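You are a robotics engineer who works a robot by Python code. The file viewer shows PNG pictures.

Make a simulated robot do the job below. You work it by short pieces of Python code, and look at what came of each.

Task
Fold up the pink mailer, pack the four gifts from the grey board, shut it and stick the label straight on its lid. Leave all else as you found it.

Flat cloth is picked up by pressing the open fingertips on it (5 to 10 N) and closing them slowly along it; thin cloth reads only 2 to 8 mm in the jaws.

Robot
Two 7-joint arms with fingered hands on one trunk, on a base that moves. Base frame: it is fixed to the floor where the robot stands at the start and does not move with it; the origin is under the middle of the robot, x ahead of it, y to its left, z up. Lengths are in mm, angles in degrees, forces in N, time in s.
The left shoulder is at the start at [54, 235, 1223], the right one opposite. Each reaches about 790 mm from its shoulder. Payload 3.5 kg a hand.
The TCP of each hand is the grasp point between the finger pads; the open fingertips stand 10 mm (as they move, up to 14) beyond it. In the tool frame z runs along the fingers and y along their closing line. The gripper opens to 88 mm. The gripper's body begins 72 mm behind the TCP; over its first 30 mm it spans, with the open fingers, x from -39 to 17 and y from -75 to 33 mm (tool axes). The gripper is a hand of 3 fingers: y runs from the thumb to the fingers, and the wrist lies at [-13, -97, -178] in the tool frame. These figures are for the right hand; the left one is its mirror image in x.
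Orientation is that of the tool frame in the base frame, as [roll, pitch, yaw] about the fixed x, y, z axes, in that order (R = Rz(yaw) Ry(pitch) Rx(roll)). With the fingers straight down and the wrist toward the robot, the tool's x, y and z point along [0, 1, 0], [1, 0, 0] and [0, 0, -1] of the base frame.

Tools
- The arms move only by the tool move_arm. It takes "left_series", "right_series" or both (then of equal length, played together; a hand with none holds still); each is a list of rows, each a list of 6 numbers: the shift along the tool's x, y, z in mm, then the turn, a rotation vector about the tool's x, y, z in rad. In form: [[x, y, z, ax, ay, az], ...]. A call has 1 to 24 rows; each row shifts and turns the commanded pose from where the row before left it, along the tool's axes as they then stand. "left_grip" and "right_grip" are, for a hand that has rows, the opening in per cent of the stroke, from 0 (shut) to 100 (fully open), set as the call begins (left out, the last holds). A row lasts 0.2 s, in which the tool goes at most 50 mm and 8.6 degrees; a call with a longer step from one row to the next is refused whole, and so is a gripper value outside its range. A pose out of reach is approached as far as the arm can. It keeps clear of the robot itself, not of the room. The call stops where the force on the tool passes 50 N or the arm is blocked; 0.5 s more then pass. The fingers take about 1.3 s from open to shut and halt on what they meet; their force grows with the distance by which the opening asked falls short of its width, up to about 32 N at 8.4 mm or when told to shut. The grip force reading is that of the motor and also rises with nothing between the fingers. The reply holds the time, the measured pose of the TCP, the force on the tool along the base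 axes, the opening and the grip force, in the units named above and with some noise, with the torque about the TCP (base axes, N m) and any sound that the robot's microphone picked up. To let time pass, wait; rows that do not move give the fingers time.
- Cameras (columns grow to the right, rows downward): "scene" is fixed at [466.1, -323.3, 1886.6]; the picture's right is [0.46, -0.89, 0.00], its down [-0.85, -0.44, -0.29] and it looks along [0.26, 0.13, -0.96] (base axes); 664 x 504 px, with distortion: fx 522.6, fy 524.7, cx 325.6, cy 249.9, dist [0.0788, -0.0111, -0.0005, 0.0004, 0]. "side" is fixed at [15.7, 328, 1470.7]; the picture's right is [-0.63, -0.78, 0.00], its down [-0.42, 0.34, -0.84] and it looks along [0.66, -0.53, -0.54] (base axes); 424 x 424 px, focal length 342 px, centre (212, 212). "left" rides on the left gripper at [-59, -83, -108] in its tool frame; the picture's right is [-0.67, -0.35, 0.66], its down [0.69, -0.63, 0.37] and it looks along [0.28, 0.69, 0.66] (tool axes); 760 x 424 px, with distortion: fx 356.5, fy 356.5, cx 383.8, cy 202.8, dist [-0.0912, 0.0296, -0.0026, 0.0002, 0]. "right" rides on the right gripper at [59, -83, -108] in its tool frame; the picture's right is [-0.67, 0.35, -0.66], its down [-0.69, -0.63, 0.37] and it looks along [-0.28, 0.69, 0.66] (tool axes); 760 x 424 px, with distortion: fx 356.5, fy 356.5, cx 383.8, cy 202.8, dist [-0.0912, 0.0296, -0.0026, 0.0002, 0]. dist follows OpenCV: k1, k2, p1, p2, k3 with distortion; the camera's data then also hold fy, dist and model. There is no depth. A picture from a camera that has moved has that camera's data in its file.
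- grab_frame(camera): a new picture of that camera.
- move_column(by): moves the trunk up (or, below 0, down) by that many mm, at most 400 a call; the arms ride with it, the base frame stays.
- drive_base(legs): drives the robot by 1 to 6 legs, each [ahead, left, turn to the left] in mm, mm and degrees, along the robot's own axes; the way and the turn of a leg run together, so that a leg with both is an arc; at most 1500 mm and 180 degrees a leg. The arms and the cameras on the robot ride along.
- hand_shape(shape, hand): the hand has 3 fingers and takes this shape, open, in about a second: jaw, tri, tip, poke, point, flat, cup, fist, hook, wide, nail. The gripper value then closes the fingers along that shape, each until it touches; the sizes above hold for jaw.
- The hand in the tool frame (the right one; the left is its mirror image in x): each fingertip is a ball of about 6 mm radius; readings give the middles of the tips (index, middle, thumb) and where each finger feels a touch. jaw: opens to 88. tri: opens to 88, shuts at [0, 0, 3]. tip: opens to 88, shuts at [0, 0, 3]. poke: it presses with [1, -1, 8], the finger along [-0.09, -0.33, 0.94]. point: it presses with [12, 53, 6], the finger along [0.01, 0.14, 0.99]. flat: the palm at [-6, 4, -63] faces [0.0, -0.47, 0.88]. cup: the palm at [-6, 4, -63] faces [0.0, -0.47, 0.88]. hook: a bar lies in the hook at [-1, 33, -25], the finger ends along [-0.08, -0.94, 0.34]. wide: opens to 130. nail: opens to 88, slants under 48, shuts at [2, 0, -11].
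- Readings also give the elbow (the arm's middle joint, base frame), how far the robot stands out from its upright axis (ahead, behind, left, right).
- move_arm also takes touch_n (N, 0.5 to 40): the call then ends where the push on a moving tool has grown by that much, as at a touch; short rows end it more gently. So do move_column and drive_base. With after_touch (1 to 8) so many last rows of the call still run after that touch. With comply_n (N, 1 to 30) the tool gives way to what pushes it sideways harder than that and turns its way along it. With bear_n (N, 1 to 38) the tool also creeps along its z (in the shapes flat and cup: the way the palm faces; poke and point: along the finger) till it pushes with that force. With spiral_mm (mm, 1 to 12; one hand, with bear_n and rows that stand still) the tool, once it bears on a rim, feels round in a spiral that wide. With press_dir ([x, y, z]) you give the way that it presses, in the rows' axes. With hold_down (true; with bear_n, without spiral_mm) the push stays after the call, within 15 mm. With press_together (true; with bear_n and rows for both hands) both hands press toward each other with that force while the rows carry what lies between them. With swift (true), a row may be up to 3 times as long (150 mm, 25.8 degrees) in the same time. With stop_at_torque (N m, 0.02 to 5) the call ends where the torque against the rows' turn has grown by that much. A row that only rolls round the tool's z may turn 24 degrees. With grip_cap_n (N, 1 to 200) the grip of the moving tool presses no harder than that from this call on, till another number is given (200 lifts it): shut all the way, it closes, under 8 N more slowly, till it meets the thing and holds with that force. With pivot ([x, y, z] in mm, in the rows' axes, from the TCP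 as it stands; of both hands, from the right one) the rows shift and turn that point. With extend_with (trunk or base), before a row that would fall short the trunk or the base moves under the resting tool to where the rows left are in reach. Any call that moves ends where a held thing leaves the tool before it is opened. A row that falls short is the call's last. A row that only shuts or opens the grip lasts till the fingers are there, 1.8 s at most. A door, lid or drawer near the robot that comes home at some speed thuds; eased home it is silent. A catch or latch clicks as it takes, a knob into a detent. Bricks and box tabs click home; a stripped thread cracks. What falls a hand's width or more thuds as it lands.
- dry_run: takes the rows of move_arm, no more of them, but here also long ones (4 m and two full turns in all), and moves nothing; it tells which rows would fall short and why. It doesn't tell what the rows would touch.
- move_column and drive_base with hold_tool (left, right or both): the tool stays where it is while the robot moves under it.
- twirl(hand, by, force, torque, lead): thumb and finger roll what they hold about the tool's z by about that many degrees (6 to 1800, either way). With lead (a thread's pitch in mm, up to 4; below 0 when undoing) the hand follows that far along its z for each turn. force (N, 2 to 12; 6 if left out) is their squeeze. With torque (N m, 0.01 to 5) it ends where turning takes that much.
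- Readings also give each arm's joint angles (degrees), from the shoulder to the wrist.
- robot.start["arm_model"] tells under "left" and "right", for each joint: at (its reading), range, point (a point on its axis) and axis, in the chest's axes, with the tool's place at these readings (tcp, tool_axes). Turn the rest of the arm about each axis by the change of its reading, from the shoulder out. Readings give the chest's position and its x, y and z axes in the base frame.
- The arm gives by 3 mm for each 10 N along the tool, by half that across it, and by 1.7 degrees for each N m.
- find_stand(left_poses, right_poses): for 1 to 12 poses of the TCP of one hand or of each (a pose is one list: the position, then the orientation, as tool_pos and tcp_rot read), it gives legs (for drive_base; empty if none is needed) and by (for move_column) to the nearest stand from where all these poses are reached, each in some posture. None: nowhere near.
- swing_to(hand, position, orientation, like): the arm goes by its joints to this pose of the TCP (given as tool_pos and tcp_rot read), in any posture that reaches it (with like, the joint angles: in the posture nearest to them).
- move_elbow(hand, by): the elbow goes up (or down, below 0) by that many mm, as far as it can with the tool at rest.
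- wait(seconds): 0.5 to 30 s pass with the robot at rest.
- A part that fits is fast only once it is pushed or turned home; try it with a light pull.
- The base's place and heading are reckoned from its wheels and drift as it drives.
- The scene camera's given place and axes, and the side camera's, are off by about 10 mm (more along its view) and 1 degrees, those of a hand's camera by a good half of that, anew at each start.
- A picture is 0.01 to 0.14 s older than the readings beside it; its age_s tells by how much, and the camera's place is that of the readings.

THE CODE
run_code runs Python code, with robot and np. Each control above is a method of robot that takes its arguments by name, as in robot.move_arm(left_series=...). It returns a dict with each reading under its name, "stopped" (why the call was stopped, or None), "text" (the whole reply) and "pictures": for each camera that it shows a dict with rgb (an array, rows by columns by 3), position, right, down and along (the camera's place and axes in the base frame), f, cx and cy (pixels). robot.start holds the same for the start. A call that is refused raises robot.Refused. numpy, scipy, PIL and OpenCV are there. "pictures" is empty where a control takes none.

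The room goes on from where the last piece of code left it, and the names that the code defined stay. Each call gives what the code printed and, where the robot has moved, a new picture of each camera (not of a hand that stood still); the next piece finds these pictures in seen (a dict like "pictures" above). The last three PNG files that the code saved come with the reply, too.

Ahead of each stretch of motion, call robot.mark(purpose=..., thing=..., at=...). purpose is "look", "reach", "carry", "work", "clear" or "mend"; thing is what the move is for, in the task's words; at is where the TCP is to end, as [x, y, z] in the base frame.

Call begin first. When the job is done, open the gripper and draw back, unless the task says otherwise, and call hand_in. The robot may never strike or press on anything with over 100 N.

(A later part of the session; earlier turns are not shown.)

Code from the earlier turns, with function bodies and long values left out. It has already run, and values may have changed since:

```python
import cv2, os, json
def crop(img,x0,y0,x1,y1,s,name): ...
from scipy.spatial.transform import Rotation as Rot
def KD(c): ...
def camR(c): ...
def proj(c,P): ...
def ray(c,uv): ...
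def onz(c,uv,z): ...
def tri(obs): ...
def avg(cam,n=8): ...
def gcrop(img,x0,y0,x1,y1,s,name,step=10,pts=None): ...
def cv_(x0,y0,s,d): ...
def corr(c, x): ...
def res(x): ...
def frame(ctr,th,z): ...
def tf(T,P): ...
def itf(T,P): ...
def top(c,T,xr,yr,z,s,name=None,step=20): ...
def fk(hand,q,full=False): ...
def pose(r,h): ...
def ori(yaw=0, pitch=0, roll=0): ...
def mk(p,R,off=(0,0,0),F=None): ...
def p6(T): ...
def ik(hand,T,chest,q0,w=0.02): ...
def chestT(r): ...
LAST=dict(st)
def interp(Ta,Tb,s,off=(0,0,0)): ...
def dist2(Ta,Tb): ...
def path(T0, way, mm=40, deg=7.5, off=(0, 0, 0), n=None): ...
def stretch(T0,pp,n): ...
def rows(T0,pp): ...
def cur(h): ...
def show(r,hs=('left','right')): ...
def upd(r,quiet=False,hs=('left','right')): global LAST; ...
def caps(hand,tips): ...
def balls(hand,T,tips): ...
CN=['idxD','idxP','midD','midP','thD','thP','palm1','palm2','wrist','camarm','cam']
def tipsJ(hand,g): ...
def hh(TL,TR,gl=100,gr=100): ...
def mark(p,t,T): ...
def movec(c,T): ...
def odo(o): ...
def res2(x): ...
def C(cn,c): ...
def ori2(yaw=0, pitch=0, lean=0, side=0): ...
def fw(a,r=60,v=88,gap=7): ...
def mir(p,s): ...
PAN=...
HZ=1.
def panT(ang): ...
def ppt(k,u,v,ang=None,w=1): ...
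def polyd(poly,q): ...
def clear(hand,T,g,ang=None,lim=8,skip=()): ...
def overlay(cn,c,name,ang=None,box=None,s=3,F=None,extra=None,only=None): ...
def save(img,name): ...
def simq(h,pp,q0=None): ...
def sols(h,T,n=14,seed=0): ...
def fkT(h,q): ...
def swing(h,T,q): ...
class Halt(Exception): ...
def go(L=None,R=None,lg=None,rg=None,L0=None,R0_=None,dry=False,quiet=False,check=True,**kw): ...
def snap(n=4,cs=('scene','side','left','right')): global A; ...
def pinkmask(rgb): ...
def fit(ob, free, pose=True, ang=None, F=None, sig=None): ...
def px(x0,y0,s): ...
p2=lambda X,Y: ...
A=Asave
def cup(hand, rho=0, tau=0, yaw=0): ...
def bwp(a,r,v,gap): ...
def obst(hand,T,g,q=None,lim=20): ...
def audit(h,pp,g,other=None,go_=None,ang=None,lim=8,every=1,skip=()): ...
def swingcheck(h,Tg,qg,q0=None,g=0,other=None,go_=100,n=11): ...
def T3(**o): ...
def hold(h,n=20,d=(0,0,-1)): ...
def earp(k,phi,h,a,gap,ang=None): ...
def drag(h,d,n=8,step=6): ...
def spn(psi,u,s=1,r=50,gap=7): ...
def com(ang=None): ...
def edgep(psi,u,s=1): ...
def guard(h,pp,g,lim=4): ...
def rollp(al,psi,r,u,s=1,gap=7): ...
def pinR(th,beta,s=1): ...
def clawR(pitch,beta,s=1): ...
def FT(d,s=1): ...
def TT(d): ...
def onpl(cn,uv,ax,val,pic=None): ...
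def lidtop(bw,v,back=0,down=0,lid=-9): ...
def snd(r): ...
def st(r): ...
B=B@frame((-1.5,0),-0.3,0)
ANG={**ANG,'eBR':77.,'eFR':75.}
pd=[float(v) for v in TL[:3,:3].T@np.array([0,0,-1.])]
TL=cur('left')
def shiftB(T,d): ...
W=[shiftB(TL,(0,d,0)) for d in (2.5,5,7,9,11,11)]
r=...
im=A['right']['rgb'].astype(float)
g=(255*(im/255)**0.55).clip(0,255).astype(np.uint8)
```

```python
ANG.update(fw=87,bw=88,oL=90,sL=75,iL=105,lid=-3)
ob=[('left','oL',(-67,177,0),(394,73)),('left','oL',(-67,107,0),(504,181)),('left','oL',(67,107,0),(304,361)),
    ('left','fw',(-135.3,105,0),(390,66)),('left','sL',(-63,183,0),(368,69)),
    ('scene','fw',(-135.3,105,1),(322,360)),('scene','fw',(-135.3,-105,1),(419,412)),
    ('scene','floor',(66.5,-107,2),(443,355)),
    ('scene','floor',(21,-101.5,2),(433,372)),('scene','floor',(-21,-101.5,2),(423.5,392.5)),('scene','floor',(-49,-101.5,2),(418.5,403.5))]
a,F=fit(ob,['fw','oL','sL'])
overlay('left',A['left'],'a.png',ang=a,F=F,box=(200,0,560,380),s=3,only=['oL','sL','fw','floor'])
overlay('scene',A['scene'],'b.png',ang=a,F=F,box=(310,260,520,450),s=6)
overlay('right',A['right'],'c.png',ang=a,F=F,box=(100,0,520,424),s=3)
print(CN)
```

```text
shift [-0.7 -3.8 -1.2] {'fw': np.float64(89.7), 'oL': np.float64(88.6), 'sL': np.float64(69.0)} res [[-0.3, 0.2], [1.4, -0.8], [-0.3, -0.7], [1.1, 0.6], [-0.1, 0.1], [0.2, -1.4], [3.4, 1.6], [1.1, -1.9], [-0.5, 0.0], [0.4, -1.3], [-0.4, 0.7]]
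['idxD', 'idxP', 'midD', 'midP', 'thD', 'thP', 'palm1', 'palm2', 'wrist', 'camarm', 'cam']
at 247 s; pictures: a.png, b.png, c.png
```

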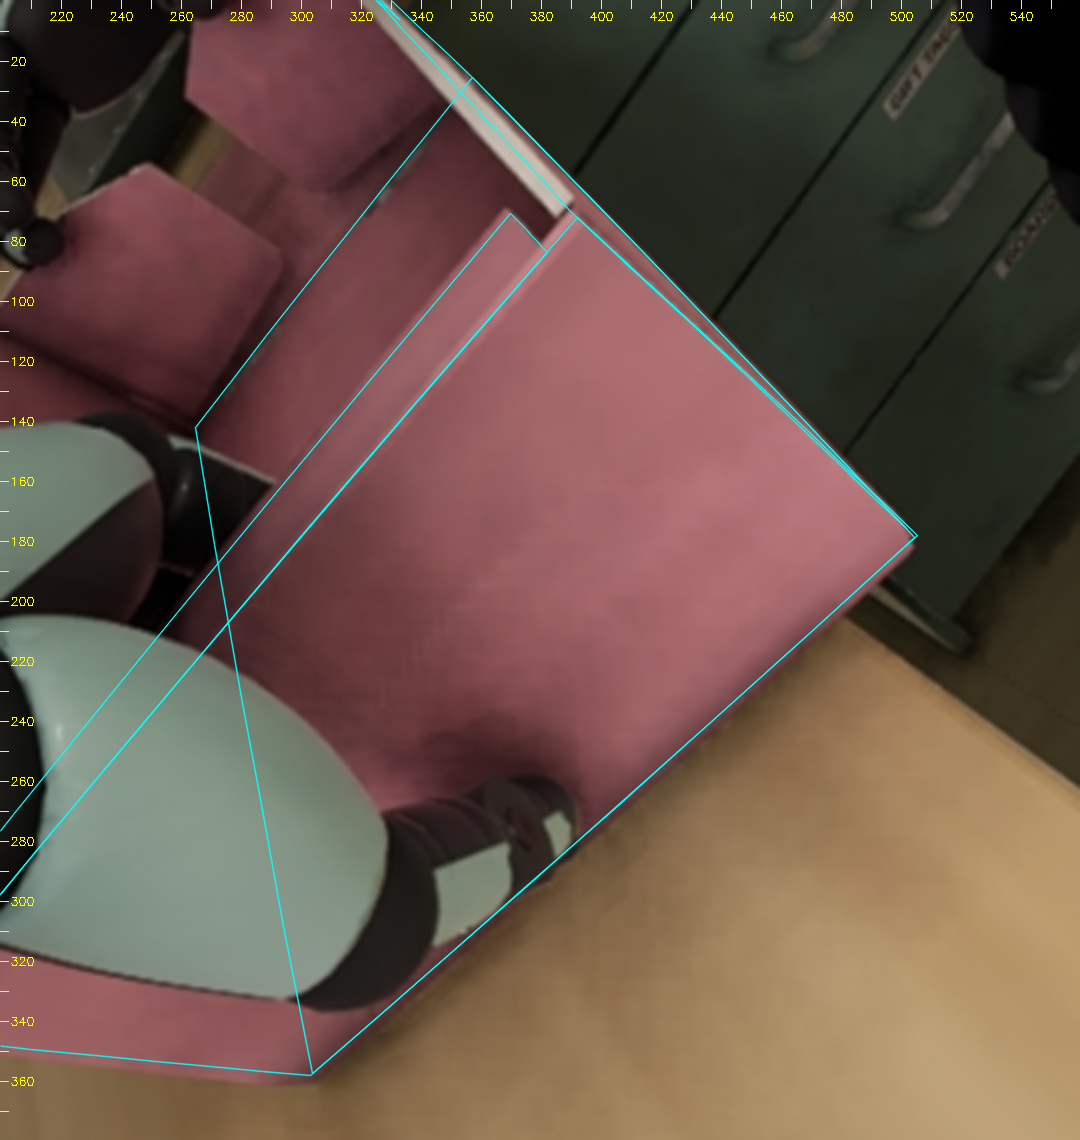

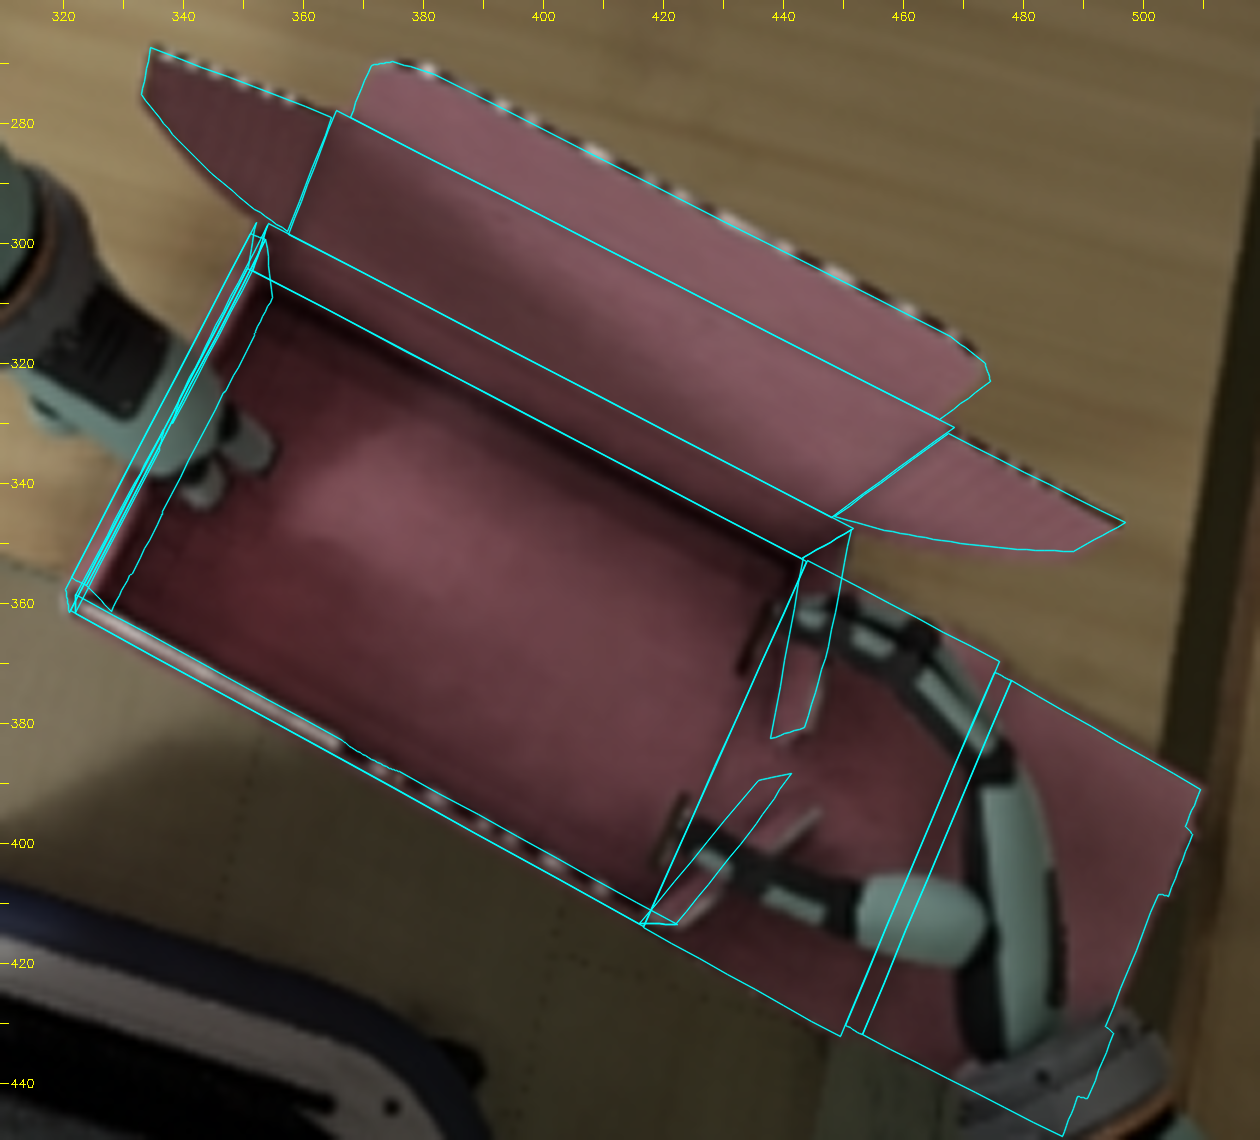

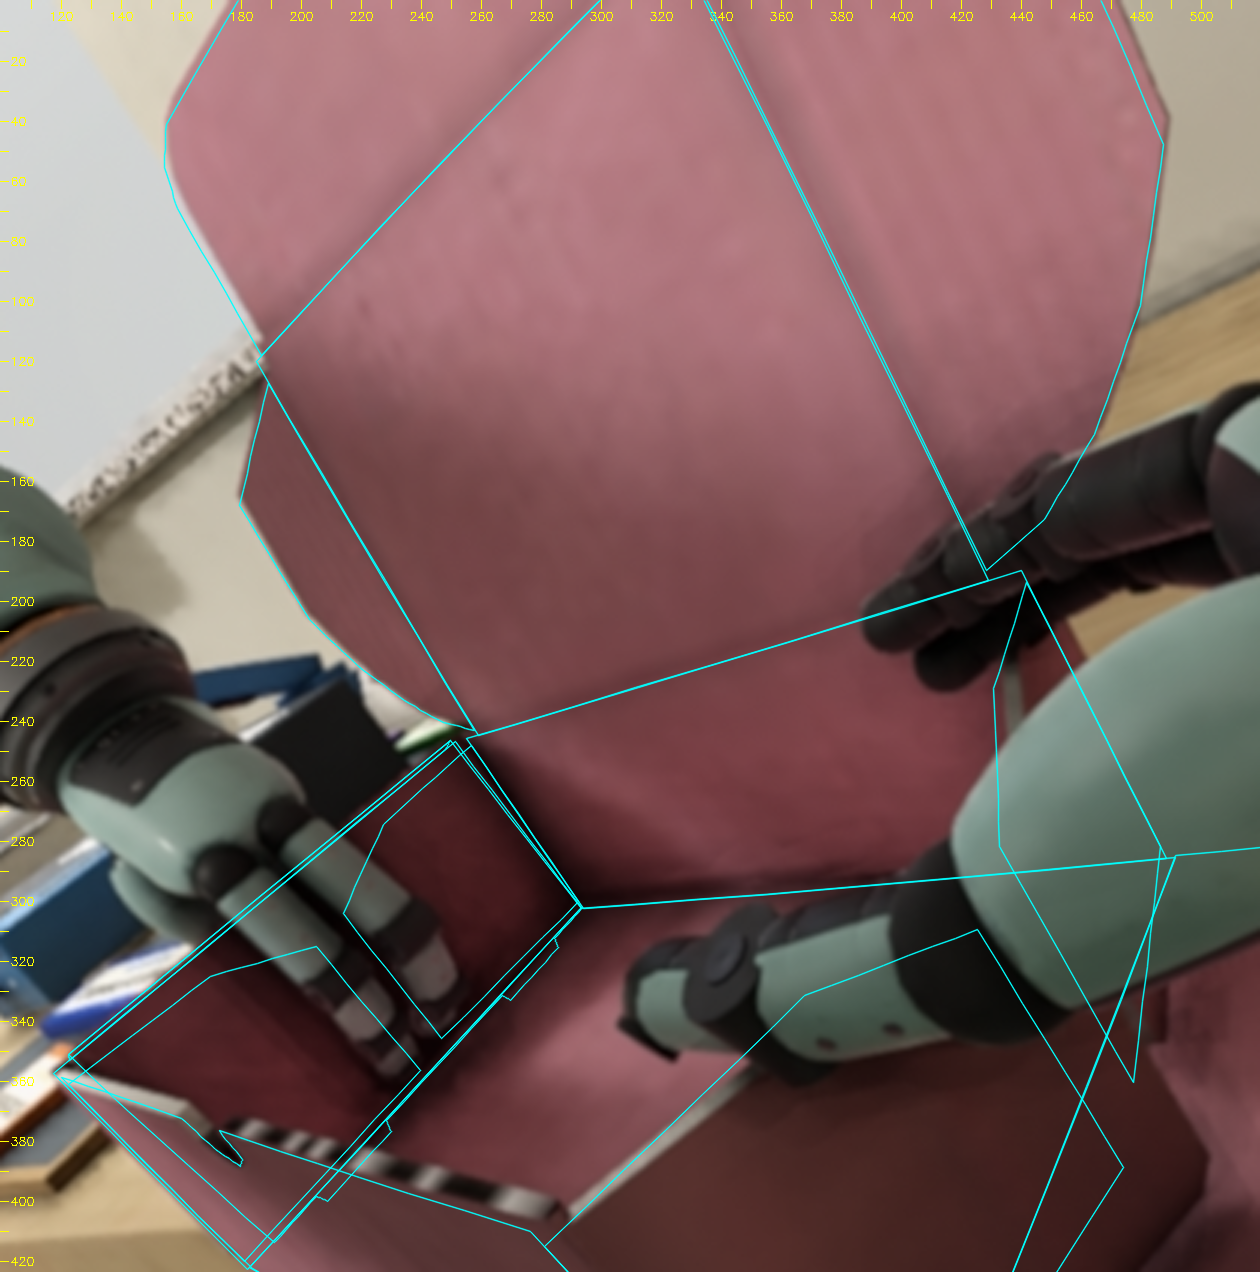

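```python
B=F; ANG.update(a); ANG.update(iL=111,eFR=60,eBR=74)
TL=cur('left'); print(np.round(itf(B,TL[:3,3]),1), np.round(itf(B,tf(TL,np.array(LAST['left_fingertips']))),1))
print('spine',ppt('sL',-48,183,w=0).round(1),ppt('sL',-48,177,w=0).round(1))
Rp=ori2(90,12,19)
Tp=mk((-47,107,84),Rp,(0,0,3))
print(np.round(itf(B,tf(Tp,tipsJ('right',0))),1))
T0=cur('right')
way=[shiftB(T0,(0,-3,22)),mk((-20,-70,125),Rot.from_matrix(np.eye(3)).as_matrix()@interp(mk((0,0,0),cup('right',-8.5,9,0),F=np.eye(4)),mk((0,0,0),Rp,F=np.eye(4)),0.45)[:3,:3]),mk((-38,20,125),ori2(88,15,10)),mk((-50,92,108),Rp,(0,0,3)),Tp]
pp=path(T0,way,40,8.3); print(len(pp))
audit('right',pp,[76]*2+[40]*3+[0]*30,TL,0,lim=10)
```

```text
[ -5.7 114.7  17.3] [[-10.8  96.5  14.4]
 [  4.8  95.6  16.6]
 [ -5.7 111.6  18.3]]
spine [-48.  103.5  74.2] [-48.  109.   71.9]
[[-52.2 113.4  83.6]
 [-38.9 113.4  88.2]
 [-46.9 100.4  83.6]]
18
0 [-4, -108, 92] [] [] (179, 'midP', 'idxD') [-18, 31, -15, 114, 133, -28, -21] 0.0 [-340, -424, 157]
1 [-6, -102, 96] [] [] (171, 'midP', 'idxD') [-17, 34, -16, 115, 130, -28, -22] 0.0 [-329, -433, 161]
2 [-9, -97, 101] [] [] (165, 'palm2', 'idxD') [-15, 37, -17, 117, 126, -27, -22] 0.0 [-316, -443, 166]
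3 [-11, -92, 106] [] [] (158, 'palm2', 'idxD') [-13, 40, -19, 119, 122, -27, -23] 0.0 [-302, -452, 173]
4 [-13, -86, 111] [] [] (153, 'palm2', 'idxD') [-11, 43, -20, 121, 117, -26, -22] 0.0 [-286, -462, 181]
5 [-15, -81, 115] [] [] (151, 'palm1', 'idxD') [-8, 46, -23, 123, 111, -24, -20] 0.0 [-268, -472, 190]
6 [-18, -75, 120] [] [] (147, 'palm1', 'idxD') [-5, 49, -25, 125, 103, -24, -16] 0.0 [-251, -479, 199]
7 [-20, -70, 125] [] [] (142, 'palm1', 'idxD') [-3, 51, -26, 127, 94, -26, -10] 0.0 [-238, -481, 204]
8 [-23, -57, 125] [] [] (130, 'palm1', 'idxD') [1, 50, -27, 129, 86, -31, -5] 0.0 [-223, -474, 199]
9 [-25, -44, 125] [] [] (118, 'palm1', 'idxD') [4, 48, -29, 130, 79, -37, -1] 0.0 [-208, -464, 194]
10 [-28, -31, 125] [] [] (106, 'palm1', 'idxD') [8, 47, -31, 131, 74, -43, 2] 0.0 [-191, -453, 190]
11 [-30, -19, 125] [] [] (94, 'palm1', 'idxD') [12, 45, -34, 132, 70, -49, 4] 0.0 [-172, -440, 187]
12 [-33, -6, 125] [] [] (83, 'palm1', 'idxD') [17, 43, -37, 132, 67, -55, 6] 0.0 [-153, -425, 185]
13 [-35, 7, 125] [] [] (72, 'palm1', 'midD') [22, 41, -40, 132, 65, -62, 7] 0.0 [-133, -408, 184]
14 [-38, 20, 125] [] [] (61, 'palm1', 'midD') [26, 39, -44, 132, 63, -68, 9] 0.0 [-113, -388, 186]
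15 [-44, 56, 118] [] [] (34, 'palm1', 'midD') [28, 31, -49, 130, 55, -74, 11] 0.0 [-110, -348, 168]
16 [-51, 91, 111] [('cover', 'cam', 24.5)] [] (19, 'palm1', 'midD') [30, 23, -53, 126, 47, -78, 12] 0.0 [-110, -307, 156]
17 [-48, 106, 87] [('eFL', 'thD', 9.4), ('oL', 'idxD', 6.0), ('sL', 'thD', 2.2), ('iL', 'thD', 2.2), ('cover', 'cam', 19.0)] [] (8, 'palm1', 'midD') [30, 21, -55, 120, 44, -73, 9] 0.0 [-116, -298, 151]
at 247 s; pictures: none, as the robot has not moved
```

```python
Tp=mk((-50,108.5,86),Rp,(0,0,3))
way=[shiftB(T0,(0,-3,22)),way[1],mk((-40,20,125),ori2(88,15,10)),mk((-53,92,108),Rp,(0,0,3)),Tp]
pp=path(T0,way,40,8.3); print(len(pp))
mark('reach','left side wall of the mailer',Tp)
R0c=shiftB(T0,(0,0,-1.5))
r=go(R=pp[:3],R0_=R0c,grip_cap_n=25,quiet=True); st(r)
r=go(R=pp[3:],R0_=pp[2],rg=0,quiet=True); st(r)
print(np.round(itf(B,tf(cur('right'),np.array(LAST['right_fingertips']))),1))
snap(6,('left','right'))
gcrop(A['left']['rgb'],240,0,520,270,5,'a.png',10)
```

```text
18
t 248.3 stopped stopped in row 3 (right hand): the held thing left the tool; the commanded pose is now the measured one
left tcpB [ -4.5 115.4  17.3] F [ 0.4 -1.7  3.9] w 16.1 ff 28.0 tipsB [[-9.6, 97.2, 14.5], [5.0, 95.8, 15.6], [-4.5, 112.3, 18.3]] q [93.0, 40.0, -127.0, 99.0, -11.0, 15.0, 72.0] elb [541.0, -29.0, 1228.0]
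right tcpB [  -3.7 -105.8   90.1] F [0.2 0.8 0.9] w 67.4 ff 0.1 tipsB [[33.6, -98.5, 100.8], [35.6, -101.6, 88.2], [-42.9, -106.1, 82.3]] q [-18.0, 32.0, -15.0, 114.0, 132.0, -28.0, -20.0] elb [278.0, -809.0, 960.0]
  > left_touch: [[-4.5, 15.5, 3.2], [9.4, 16.0, 2.2], [0.3, 6.3, -0.8]]
  > right joints allow a turn about the tool's z of: [160.0, -80.0]
  > stopped in row 3 (right hand): the held thing left the tool; the commanded pose is now the measured one
Traceback (most recent call last):
  File "code138", line 7, in <module>
    r=go(R=pp[:3],R0_=R0c,grip_cap_n=25,quiet=True); st(r)
  File "code24", line 18, in go
    raise Halt('short')
Halt: short
at 248 s; pictures: scene, right, side
```

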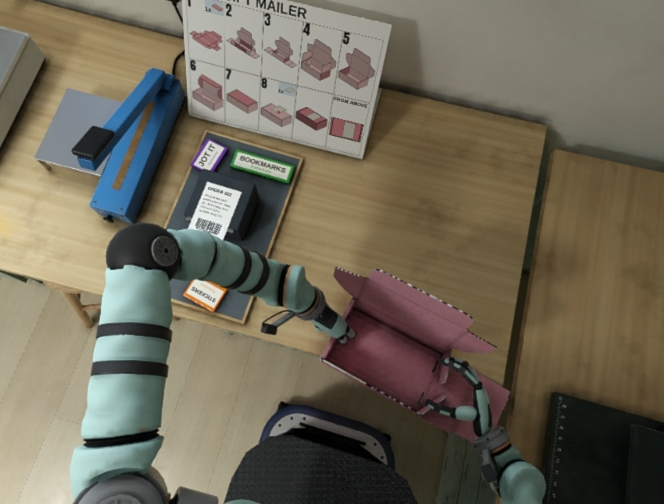

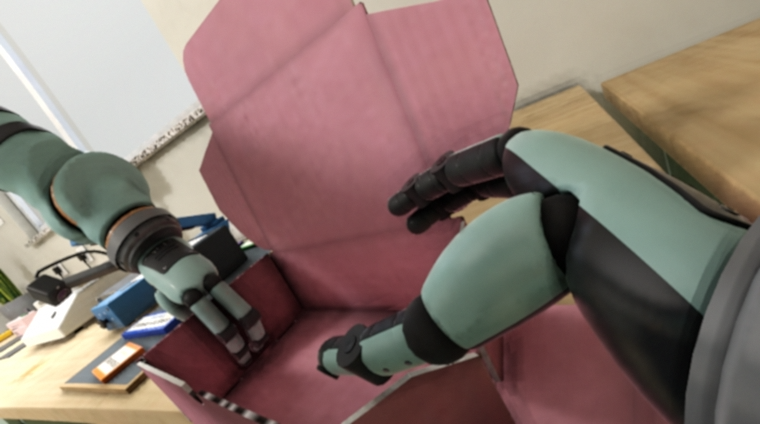

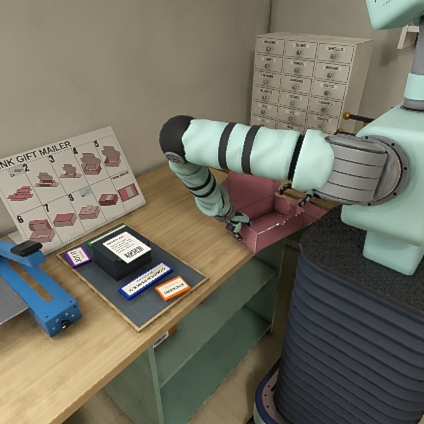

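```python
T0=cur('right'); pp=path(T0,way[1:],40,8.3); print(len(pp))
r=go(R=pp,rg=0,grip_cap_n=25,quiet=True); st(r)
print(np.round(itf(B,tf(cur('right'),np.array(LAST['right_fingertips']))),1))
snap(6,('left','right'))
gcrop(A['left']['rgb'],240,0,520,270,5,'a.png',10)
```

```text
16
L w 16.1 ff 27.8 F [0.3, -1.1, 4.6] | R tcp [-52.8 107.   88.1] F [0.6, -0.2, 0.5] w 0.0 ff 25.2 None
SOUND: []
[[-56.9 104.6  85. ]
 [-42.9 107.8  89.7]
 [-50.9 108.5  89. ]]
at 253 s; pictures: scene, right, side, a.png
```

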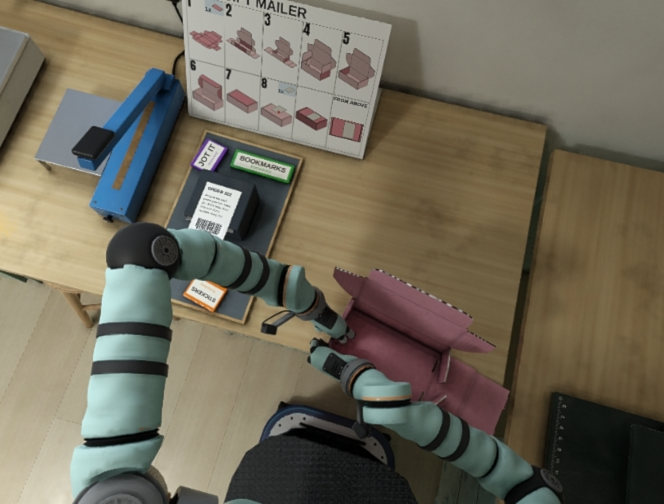

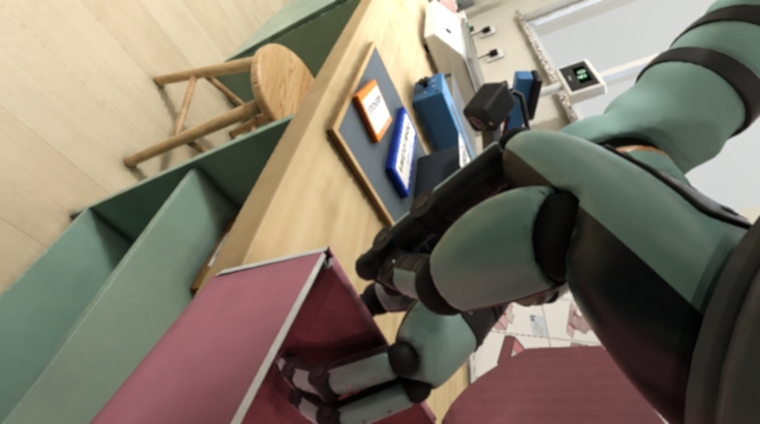

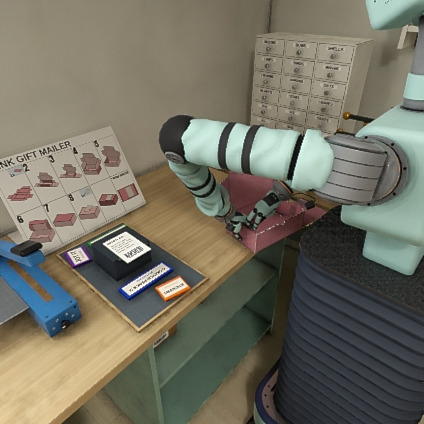

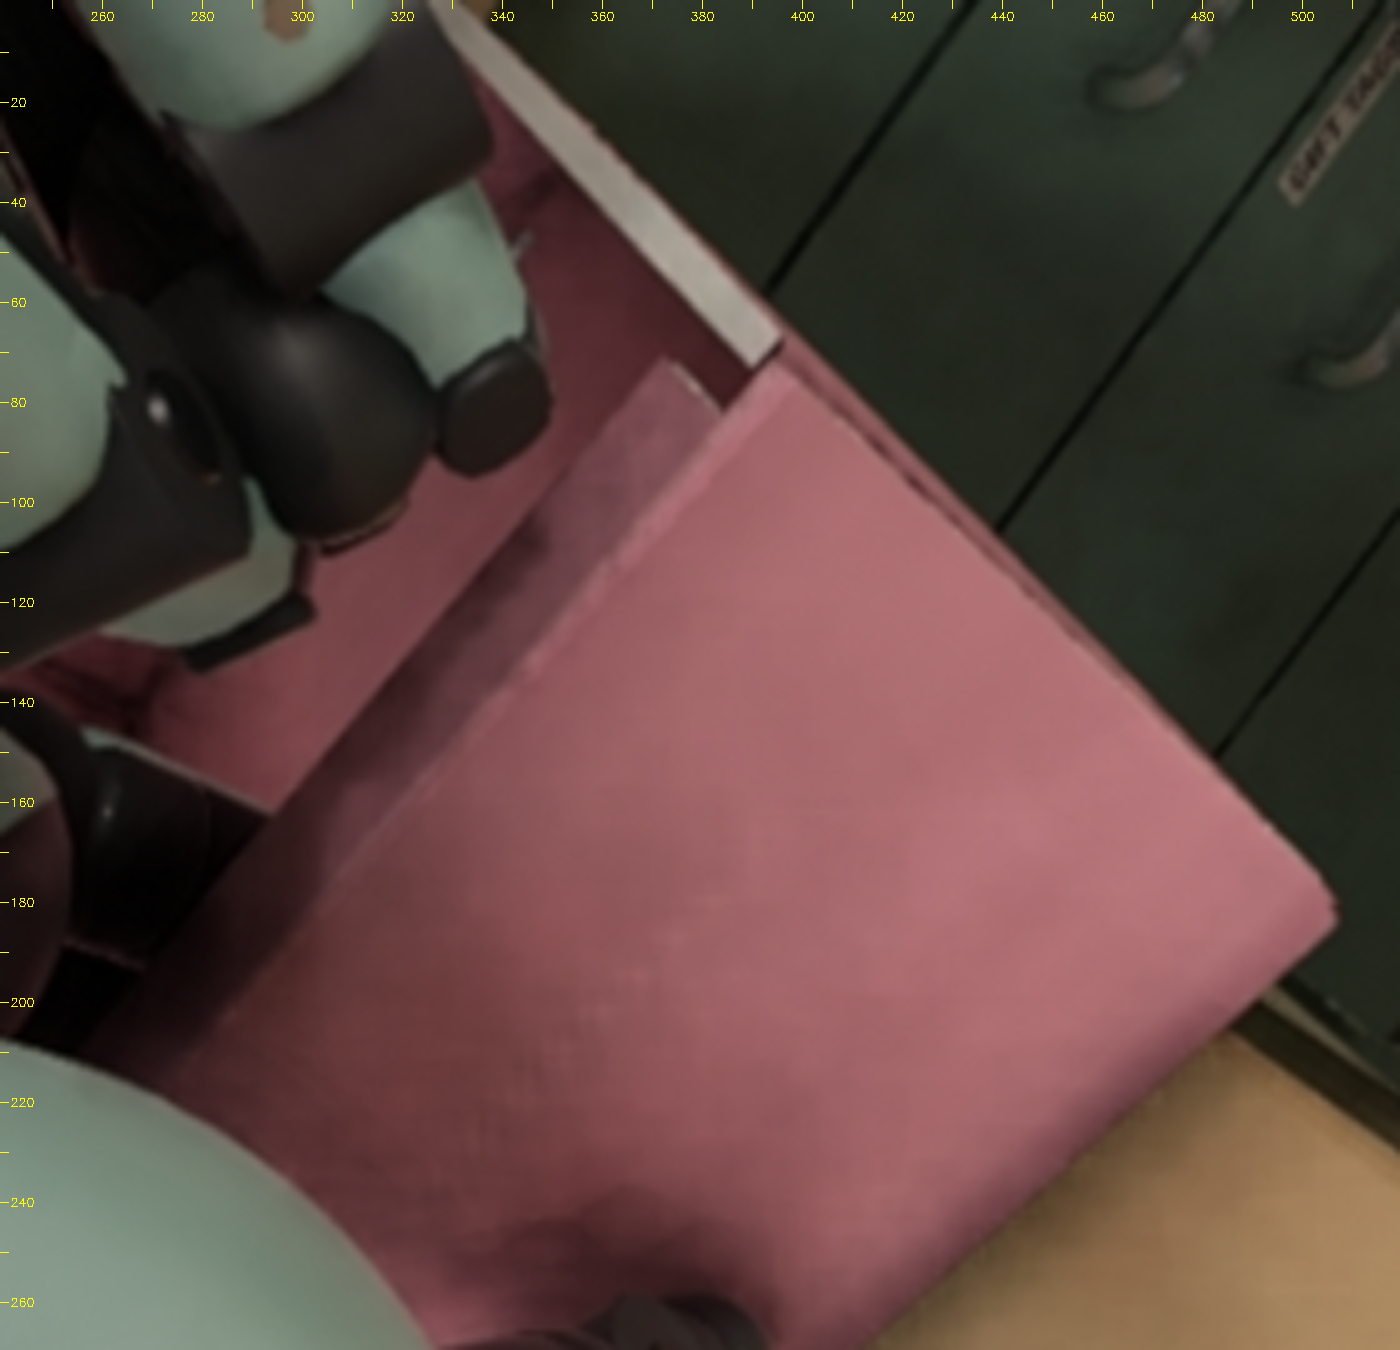

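```python
T0=cur('right'); T1=shiftB(T0,(3,0,-3))
mark('work','left side wall of the mailer',shiftB(T0,(3,0,-7)))
pd=[float(v) for v in T0[:3,:3].T@np.array([0,0,-1.])]
r=go(R=[T1,T1,T1,T1],bear_n=26,hold_down=True,press_dir=pd,quiet=True); st(r)
print(np.round(itf(B,tf(cur('right'),np.array(LAST['right_fingertips']))),1), LAST['right_touch'] if 'right_touch' in LAST else '')
print(r['text'])
snap(6,('left','right'))
gcrop(A['left']['rgb'],240,0,520,270,5,'a.png',10)
```

```text
L w 16.0 ff 27.9 F [1.6, -0.8, 2.4] | R tcp [-51.3 109.5  79.9] F [1.1, 0.7, 27.0] w 0.0 ff 25.1 None
SOUND: []
[[-55.1 104.8  76.6]
 [-41.8 110.2  80.1]
 [-48.8 109.7  80.9]] [[4.6, -3.7, 2.4], None, None]
t: 254.1
left_tool_pos: [622.9, -274.4, 817.8]
left_tcp_rot: [179.2, -0.2, 0.2]
left_contact_force: [1.6, -0.8, 2.4]
left_mean force: [1.34, -0.81, 4.15]
left_moment: [-0.14, -0.02, 0.01]
left_gripper_width: 16.0
left_finger_force: 27.9
left_shape: jaw
left_fingertips: [[-4.8, 18.6, 2.6], [8.9, 19.0, 1.9], [-1.1, 3.1, -0.6]]
left_touch: [[-4.6, 15.1, 0.9], [9.2, 14.8, 2.0], [-0.5, 6.6, -1.3]]
left_joint angles: [93.2, 39.7, -127.0, 99.4, -11.1, 15.2, 71.6]
left_elbow: [541.4, -29.4, 1227.7]
right_tool_pos: [576.5, -279.3, 880.4]
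right_tcp_rot: [167.3, 18.7, 178.4]
right_contact_force: [1.1, 0.7, 27.0]
right_mean force: [1.18, 1.82, 19.79]
right_still pressing with: 26
right_moment: [-0.03, 0.15, -0.04]
right_gripper_width: 0.0
right_finger_force: 25.1
right_shape: jaw
right_fingertips: [[4.6, -5.1, 0.8], [-9.1, 0.0, 2.9], [-2.7, 0.2, -0.1]]
right_touch: [[4.6, -3.7, 2.4], -, -]
right_joint angles: [31.0, 22.7, -58.3, 120.3, 41.0, -69.4, 12.2]
right_elbow: [510.9, -689.0, 954.6]
right joints allow a turn about the tool's z of: [50.0, -300.0]
trunk travel left (down, up): [-283.0, 171.0]
robot x, y, heading: [262.0, -410.4, 10.2]
stands out: [455.0, 261.0, 397.0, 383.0]
chest position: [259.3, -411.4, 1207.3]
chest axes: [[0.9804, 0.1803, -0.0796], [-0.1809, 0.9835, 0.0], [0.0783, 0.0144, 0.9968]]
at 254 s; pictures: scene, right, side, a.png
```

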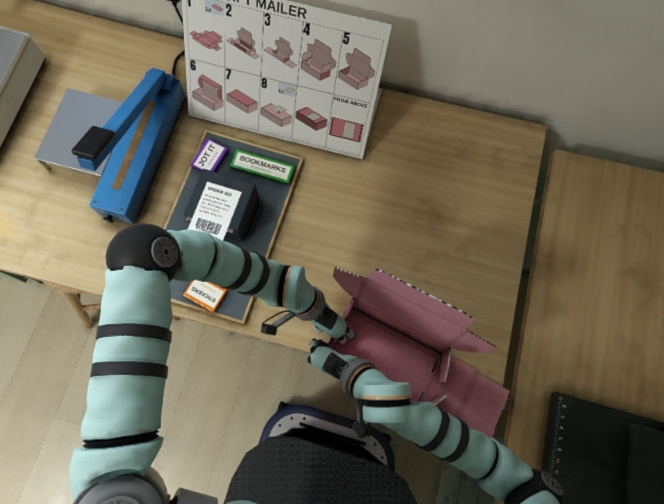

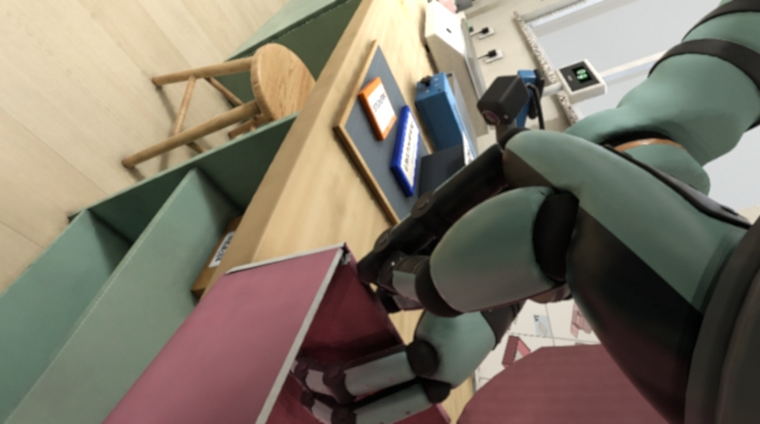

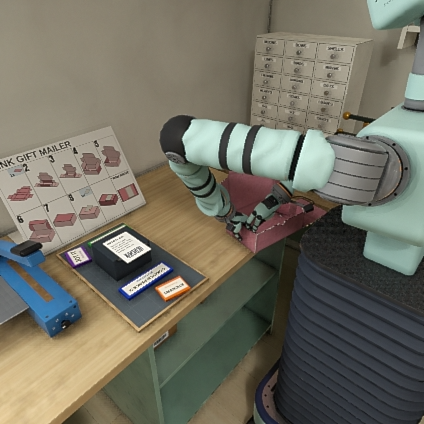

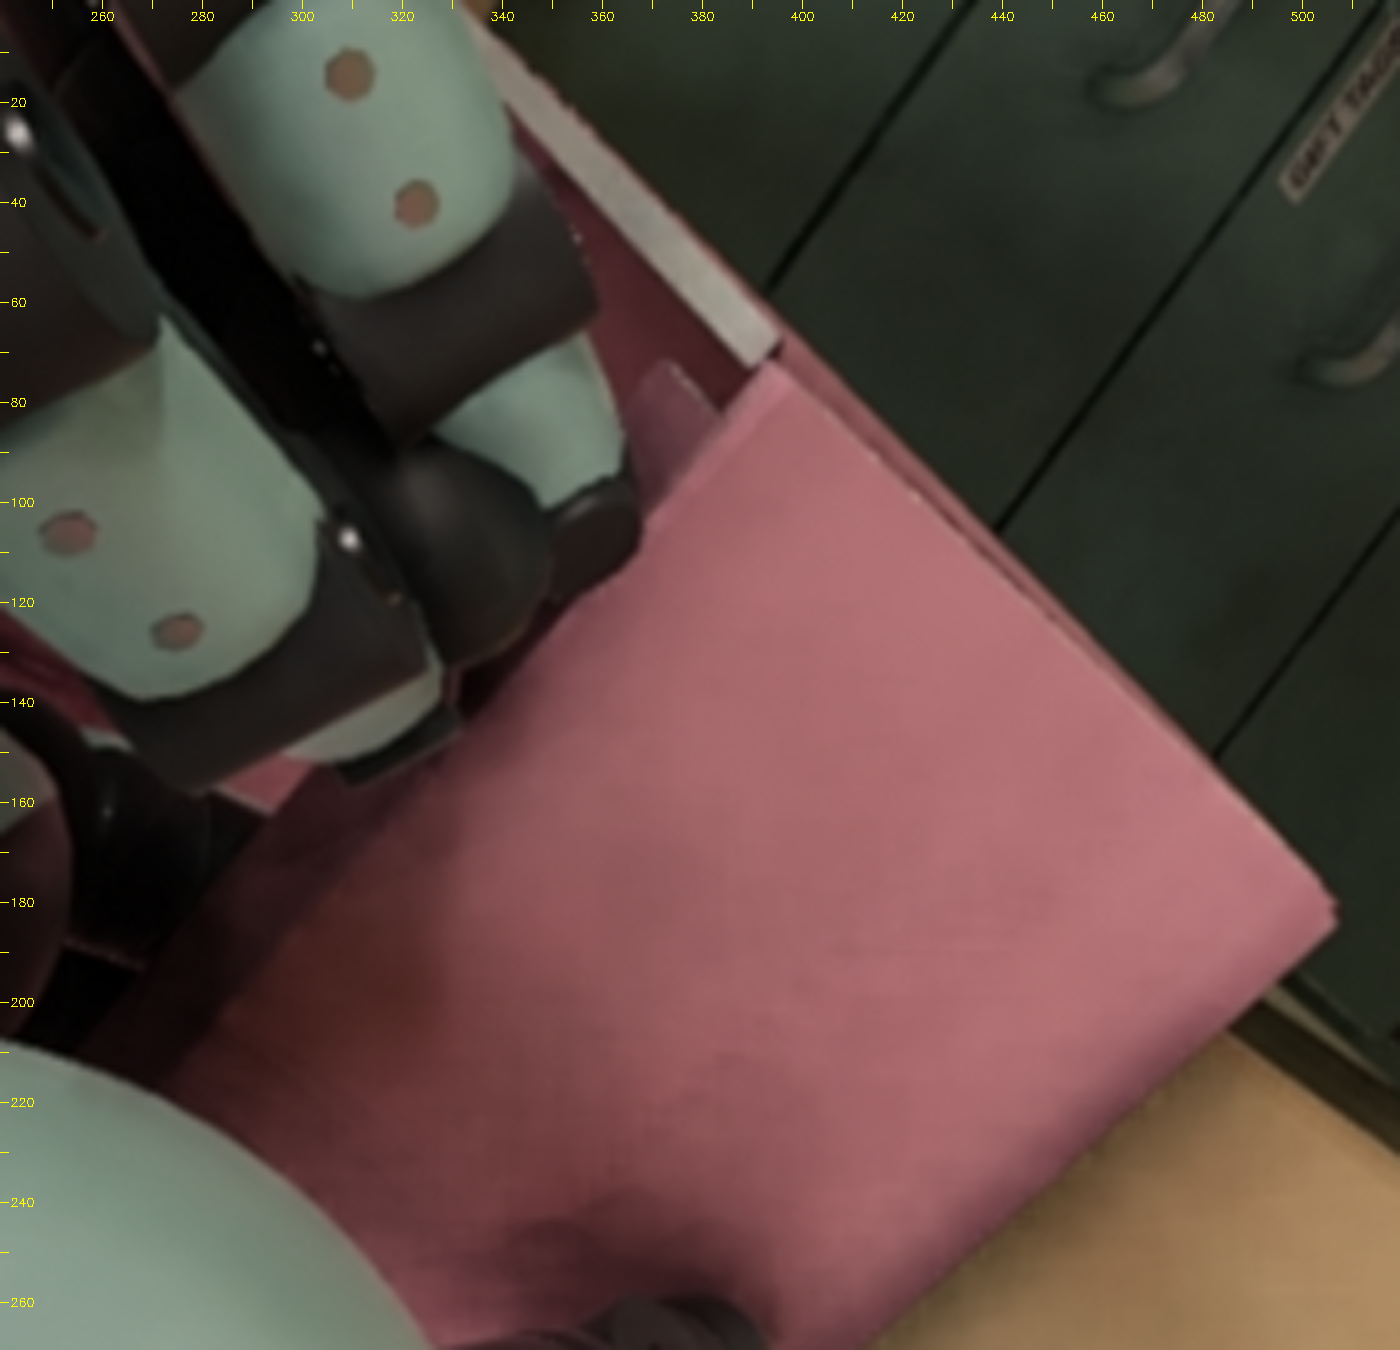

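```python
P0=A['left']['rgb'].copy()
mark('work','left side wall of the mailer',cur('left'))
r=upd(robot.move_arm(left_series=[[0]*6]*4,left_grip=0,grip_cap_n=5),quiet=True); st(r)
print(np.round(itf(B,tf(cur('right'),np.array(LAST['right_fingertips']))),1))
print(r['left_fingertips'],r['left_touch'])
snap(6,('left','right'))
a1=gcrop(P0,340,40,440,140,7,'/tmp/t.png'); a2=gcrop(A['left']['rgb'],340,40,440,140,7,'/tmp/t.png'); save(np.hstack([a1,a2]),'a.png')
```

```text
L w 15.8 ff 5.5 F [0.4, 0.0, 3.9] | R tcp [-52.4 109.4  78.8] F [1.3, 4.1, 24.8] w 0.0 ff 25.6 None
SOUND: []
[[-56.4 105.6  75.2]
 [-42.9 110.   79. ]
 [-49.9 109.6  79.8]]
[[-6.3, 20.4, 3.3], [10.6, 21.4, 3.8], [-1.5, 1.3, 0.2]] [[-5.7, 15.8, 2.6], [10.0, 15.6, 2.9], [-0.9, 6.2, -0.2]]
at 257 s; pictures: scene, side, a.png
```

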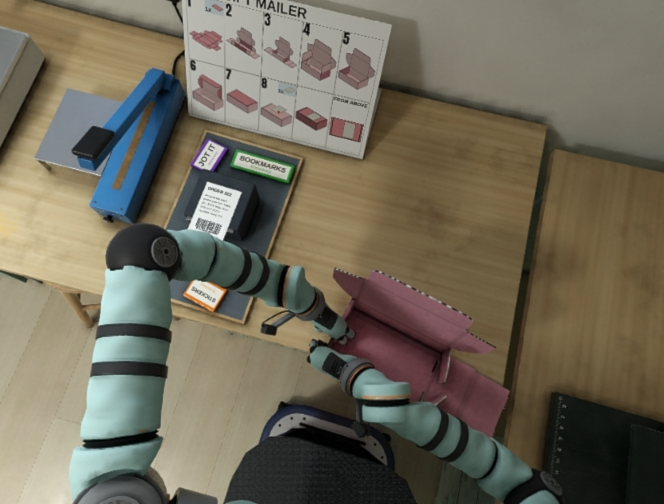

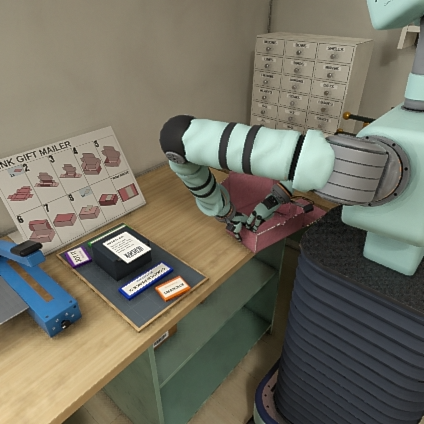

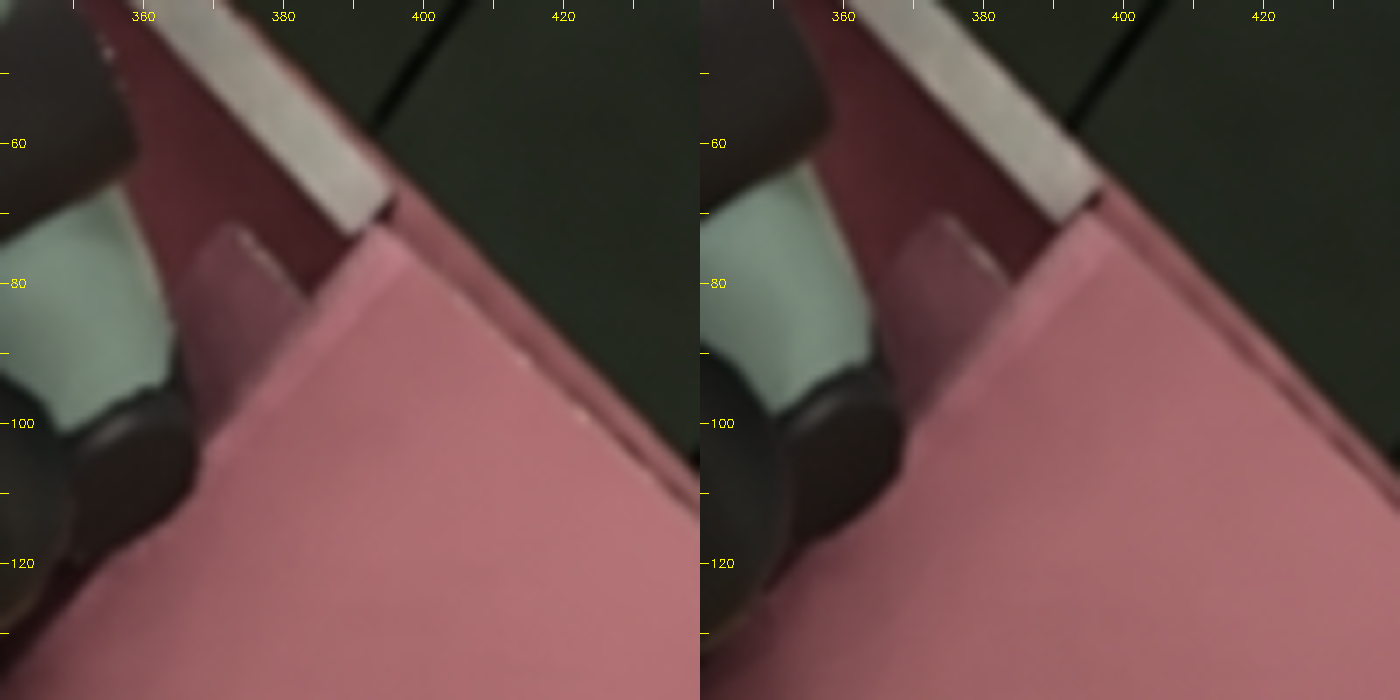

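```python
T0=cur('right'); T1=shiftB(T0,(0,0,7))
mark('work','left side wall of the mailer',T1)
r=go(R=[T1,T1],R0_=shiftB(T0,(0,0,-7)),quiet=True); st(r)
print(r['left_fingertips'],r['left_touch'])
P0=avg('left',4)['rgb']
r=upd(robot.move_arm(left_series=[[0]*6]*3,left_grip=28),quiet=True); st(r)
print(r['left_fingertips'],r['left_touch'])
snap(6,('left','right','scene'))
a1=gcrop(P0,340,40,440,140,7,'/tmp/t.png'); a2=gcrop(A['left']['rgb'],340,40,440,140,7,'/tmp/t.png'); save(np.hstack([a1,a2]),'a.png')
gcrop(A['right']['rgb'],200,200,480,424,5,'b.png',10)
```

```text
L w 14.0 ff 5.2 F [-0.2, -1.3, 1.5] | R tcp [-50.9 108.1  82.9] F [-0.4, -0.8, 0.5] w 0.0 ff 24.8 None
SOUND: []
[[-6.3, 20.4, 3.3], [10.6, 21.4, 3.8], [0.9, 1.2, 0.9]] [[-5.3, 16.0, 3.1], [11.2, 16.1, 3.1], [-1.3, 6.0, 1.5]]
L w 25.8 ff 0.1 F [-0.4, 0.2, 0.4] | R tcp [-50.6 108.1  82.7] F [0.1, 0.1, 0.2] w 0.0 ff 25.2 None
SOUND: []
Traceback (most recent call last):
  File "code142", line 8, in <module>
    print(r['left_fingertips'],r['left_touch'])
                               ~^^^^^^^^^^^^^^
KeyError: 'left_touch'
at 259 s; pictures: scene, right, left, side
```

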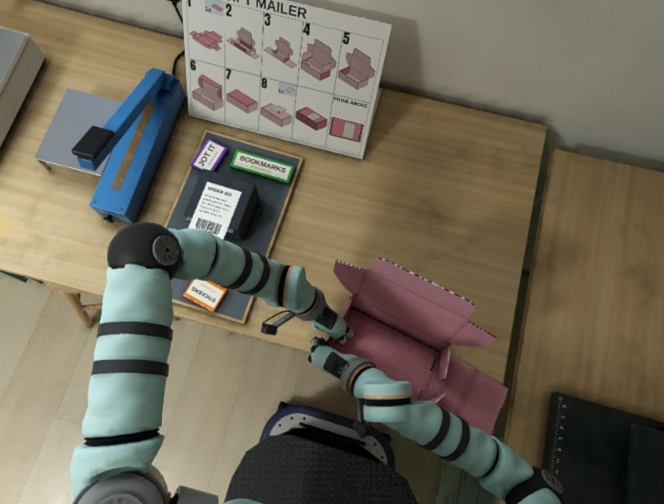

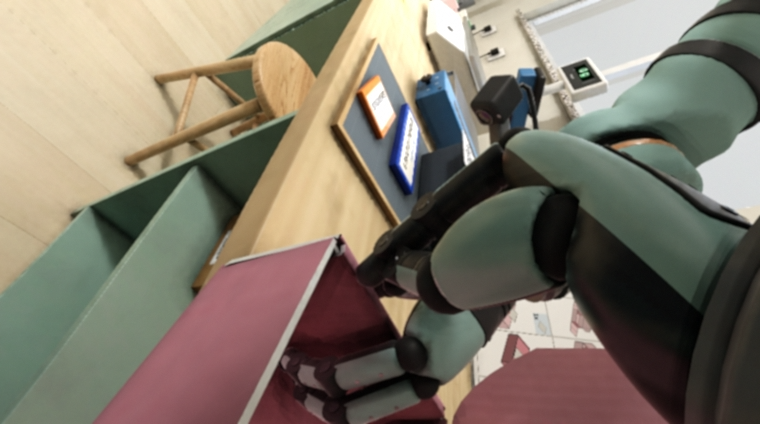

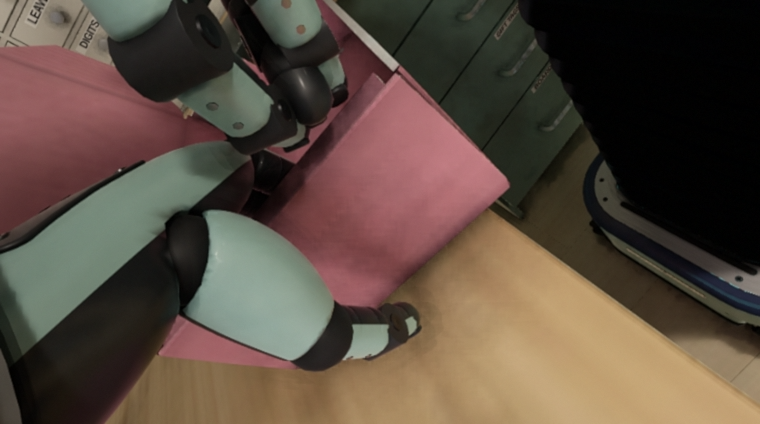

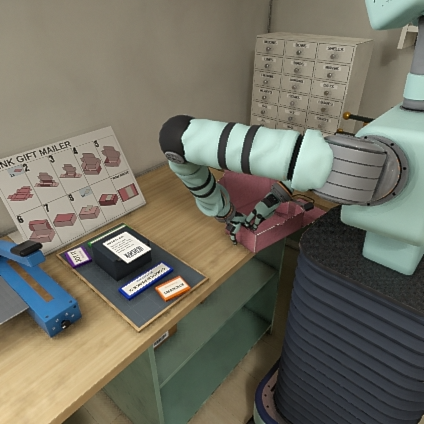

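```python
print(r['left_fingertips'], np.round(itf(B,tf(cur('left'),np.array(LAST['left_fingertips']))),1))
snap(8,('left','right','scene','side'))
a1=gcrop(P0,300,0,520,260,3,'/tmp/t.png'); a2=gcrop(A['left']['rgb'],300,0,520,260,3,'/tmp/t.png'); save(np.hstack([a1,a2]),'a.png')
im=A['right']['rgb'].astype(float); g=(255*(im/255)**0.6).clip(0,255).astype(np.uint8)
gcrop(g,200,200,480,424,5,'b.png',10)
overlay('scene',A['scene'],'c.png',box=(310,250,520,450),s=6)
```

```text
[[-5.2, 18.8, 3.1], [8.8, 18.6, 3.7], [-0.4, -18.0, 2.8]] [[-10.2  96.5  14.3]
 [  3.8  97.1  13.7]
 [ -6.3 133.5  14.2]]
at 260 s; pictures: a.png, b.png, c.png
```

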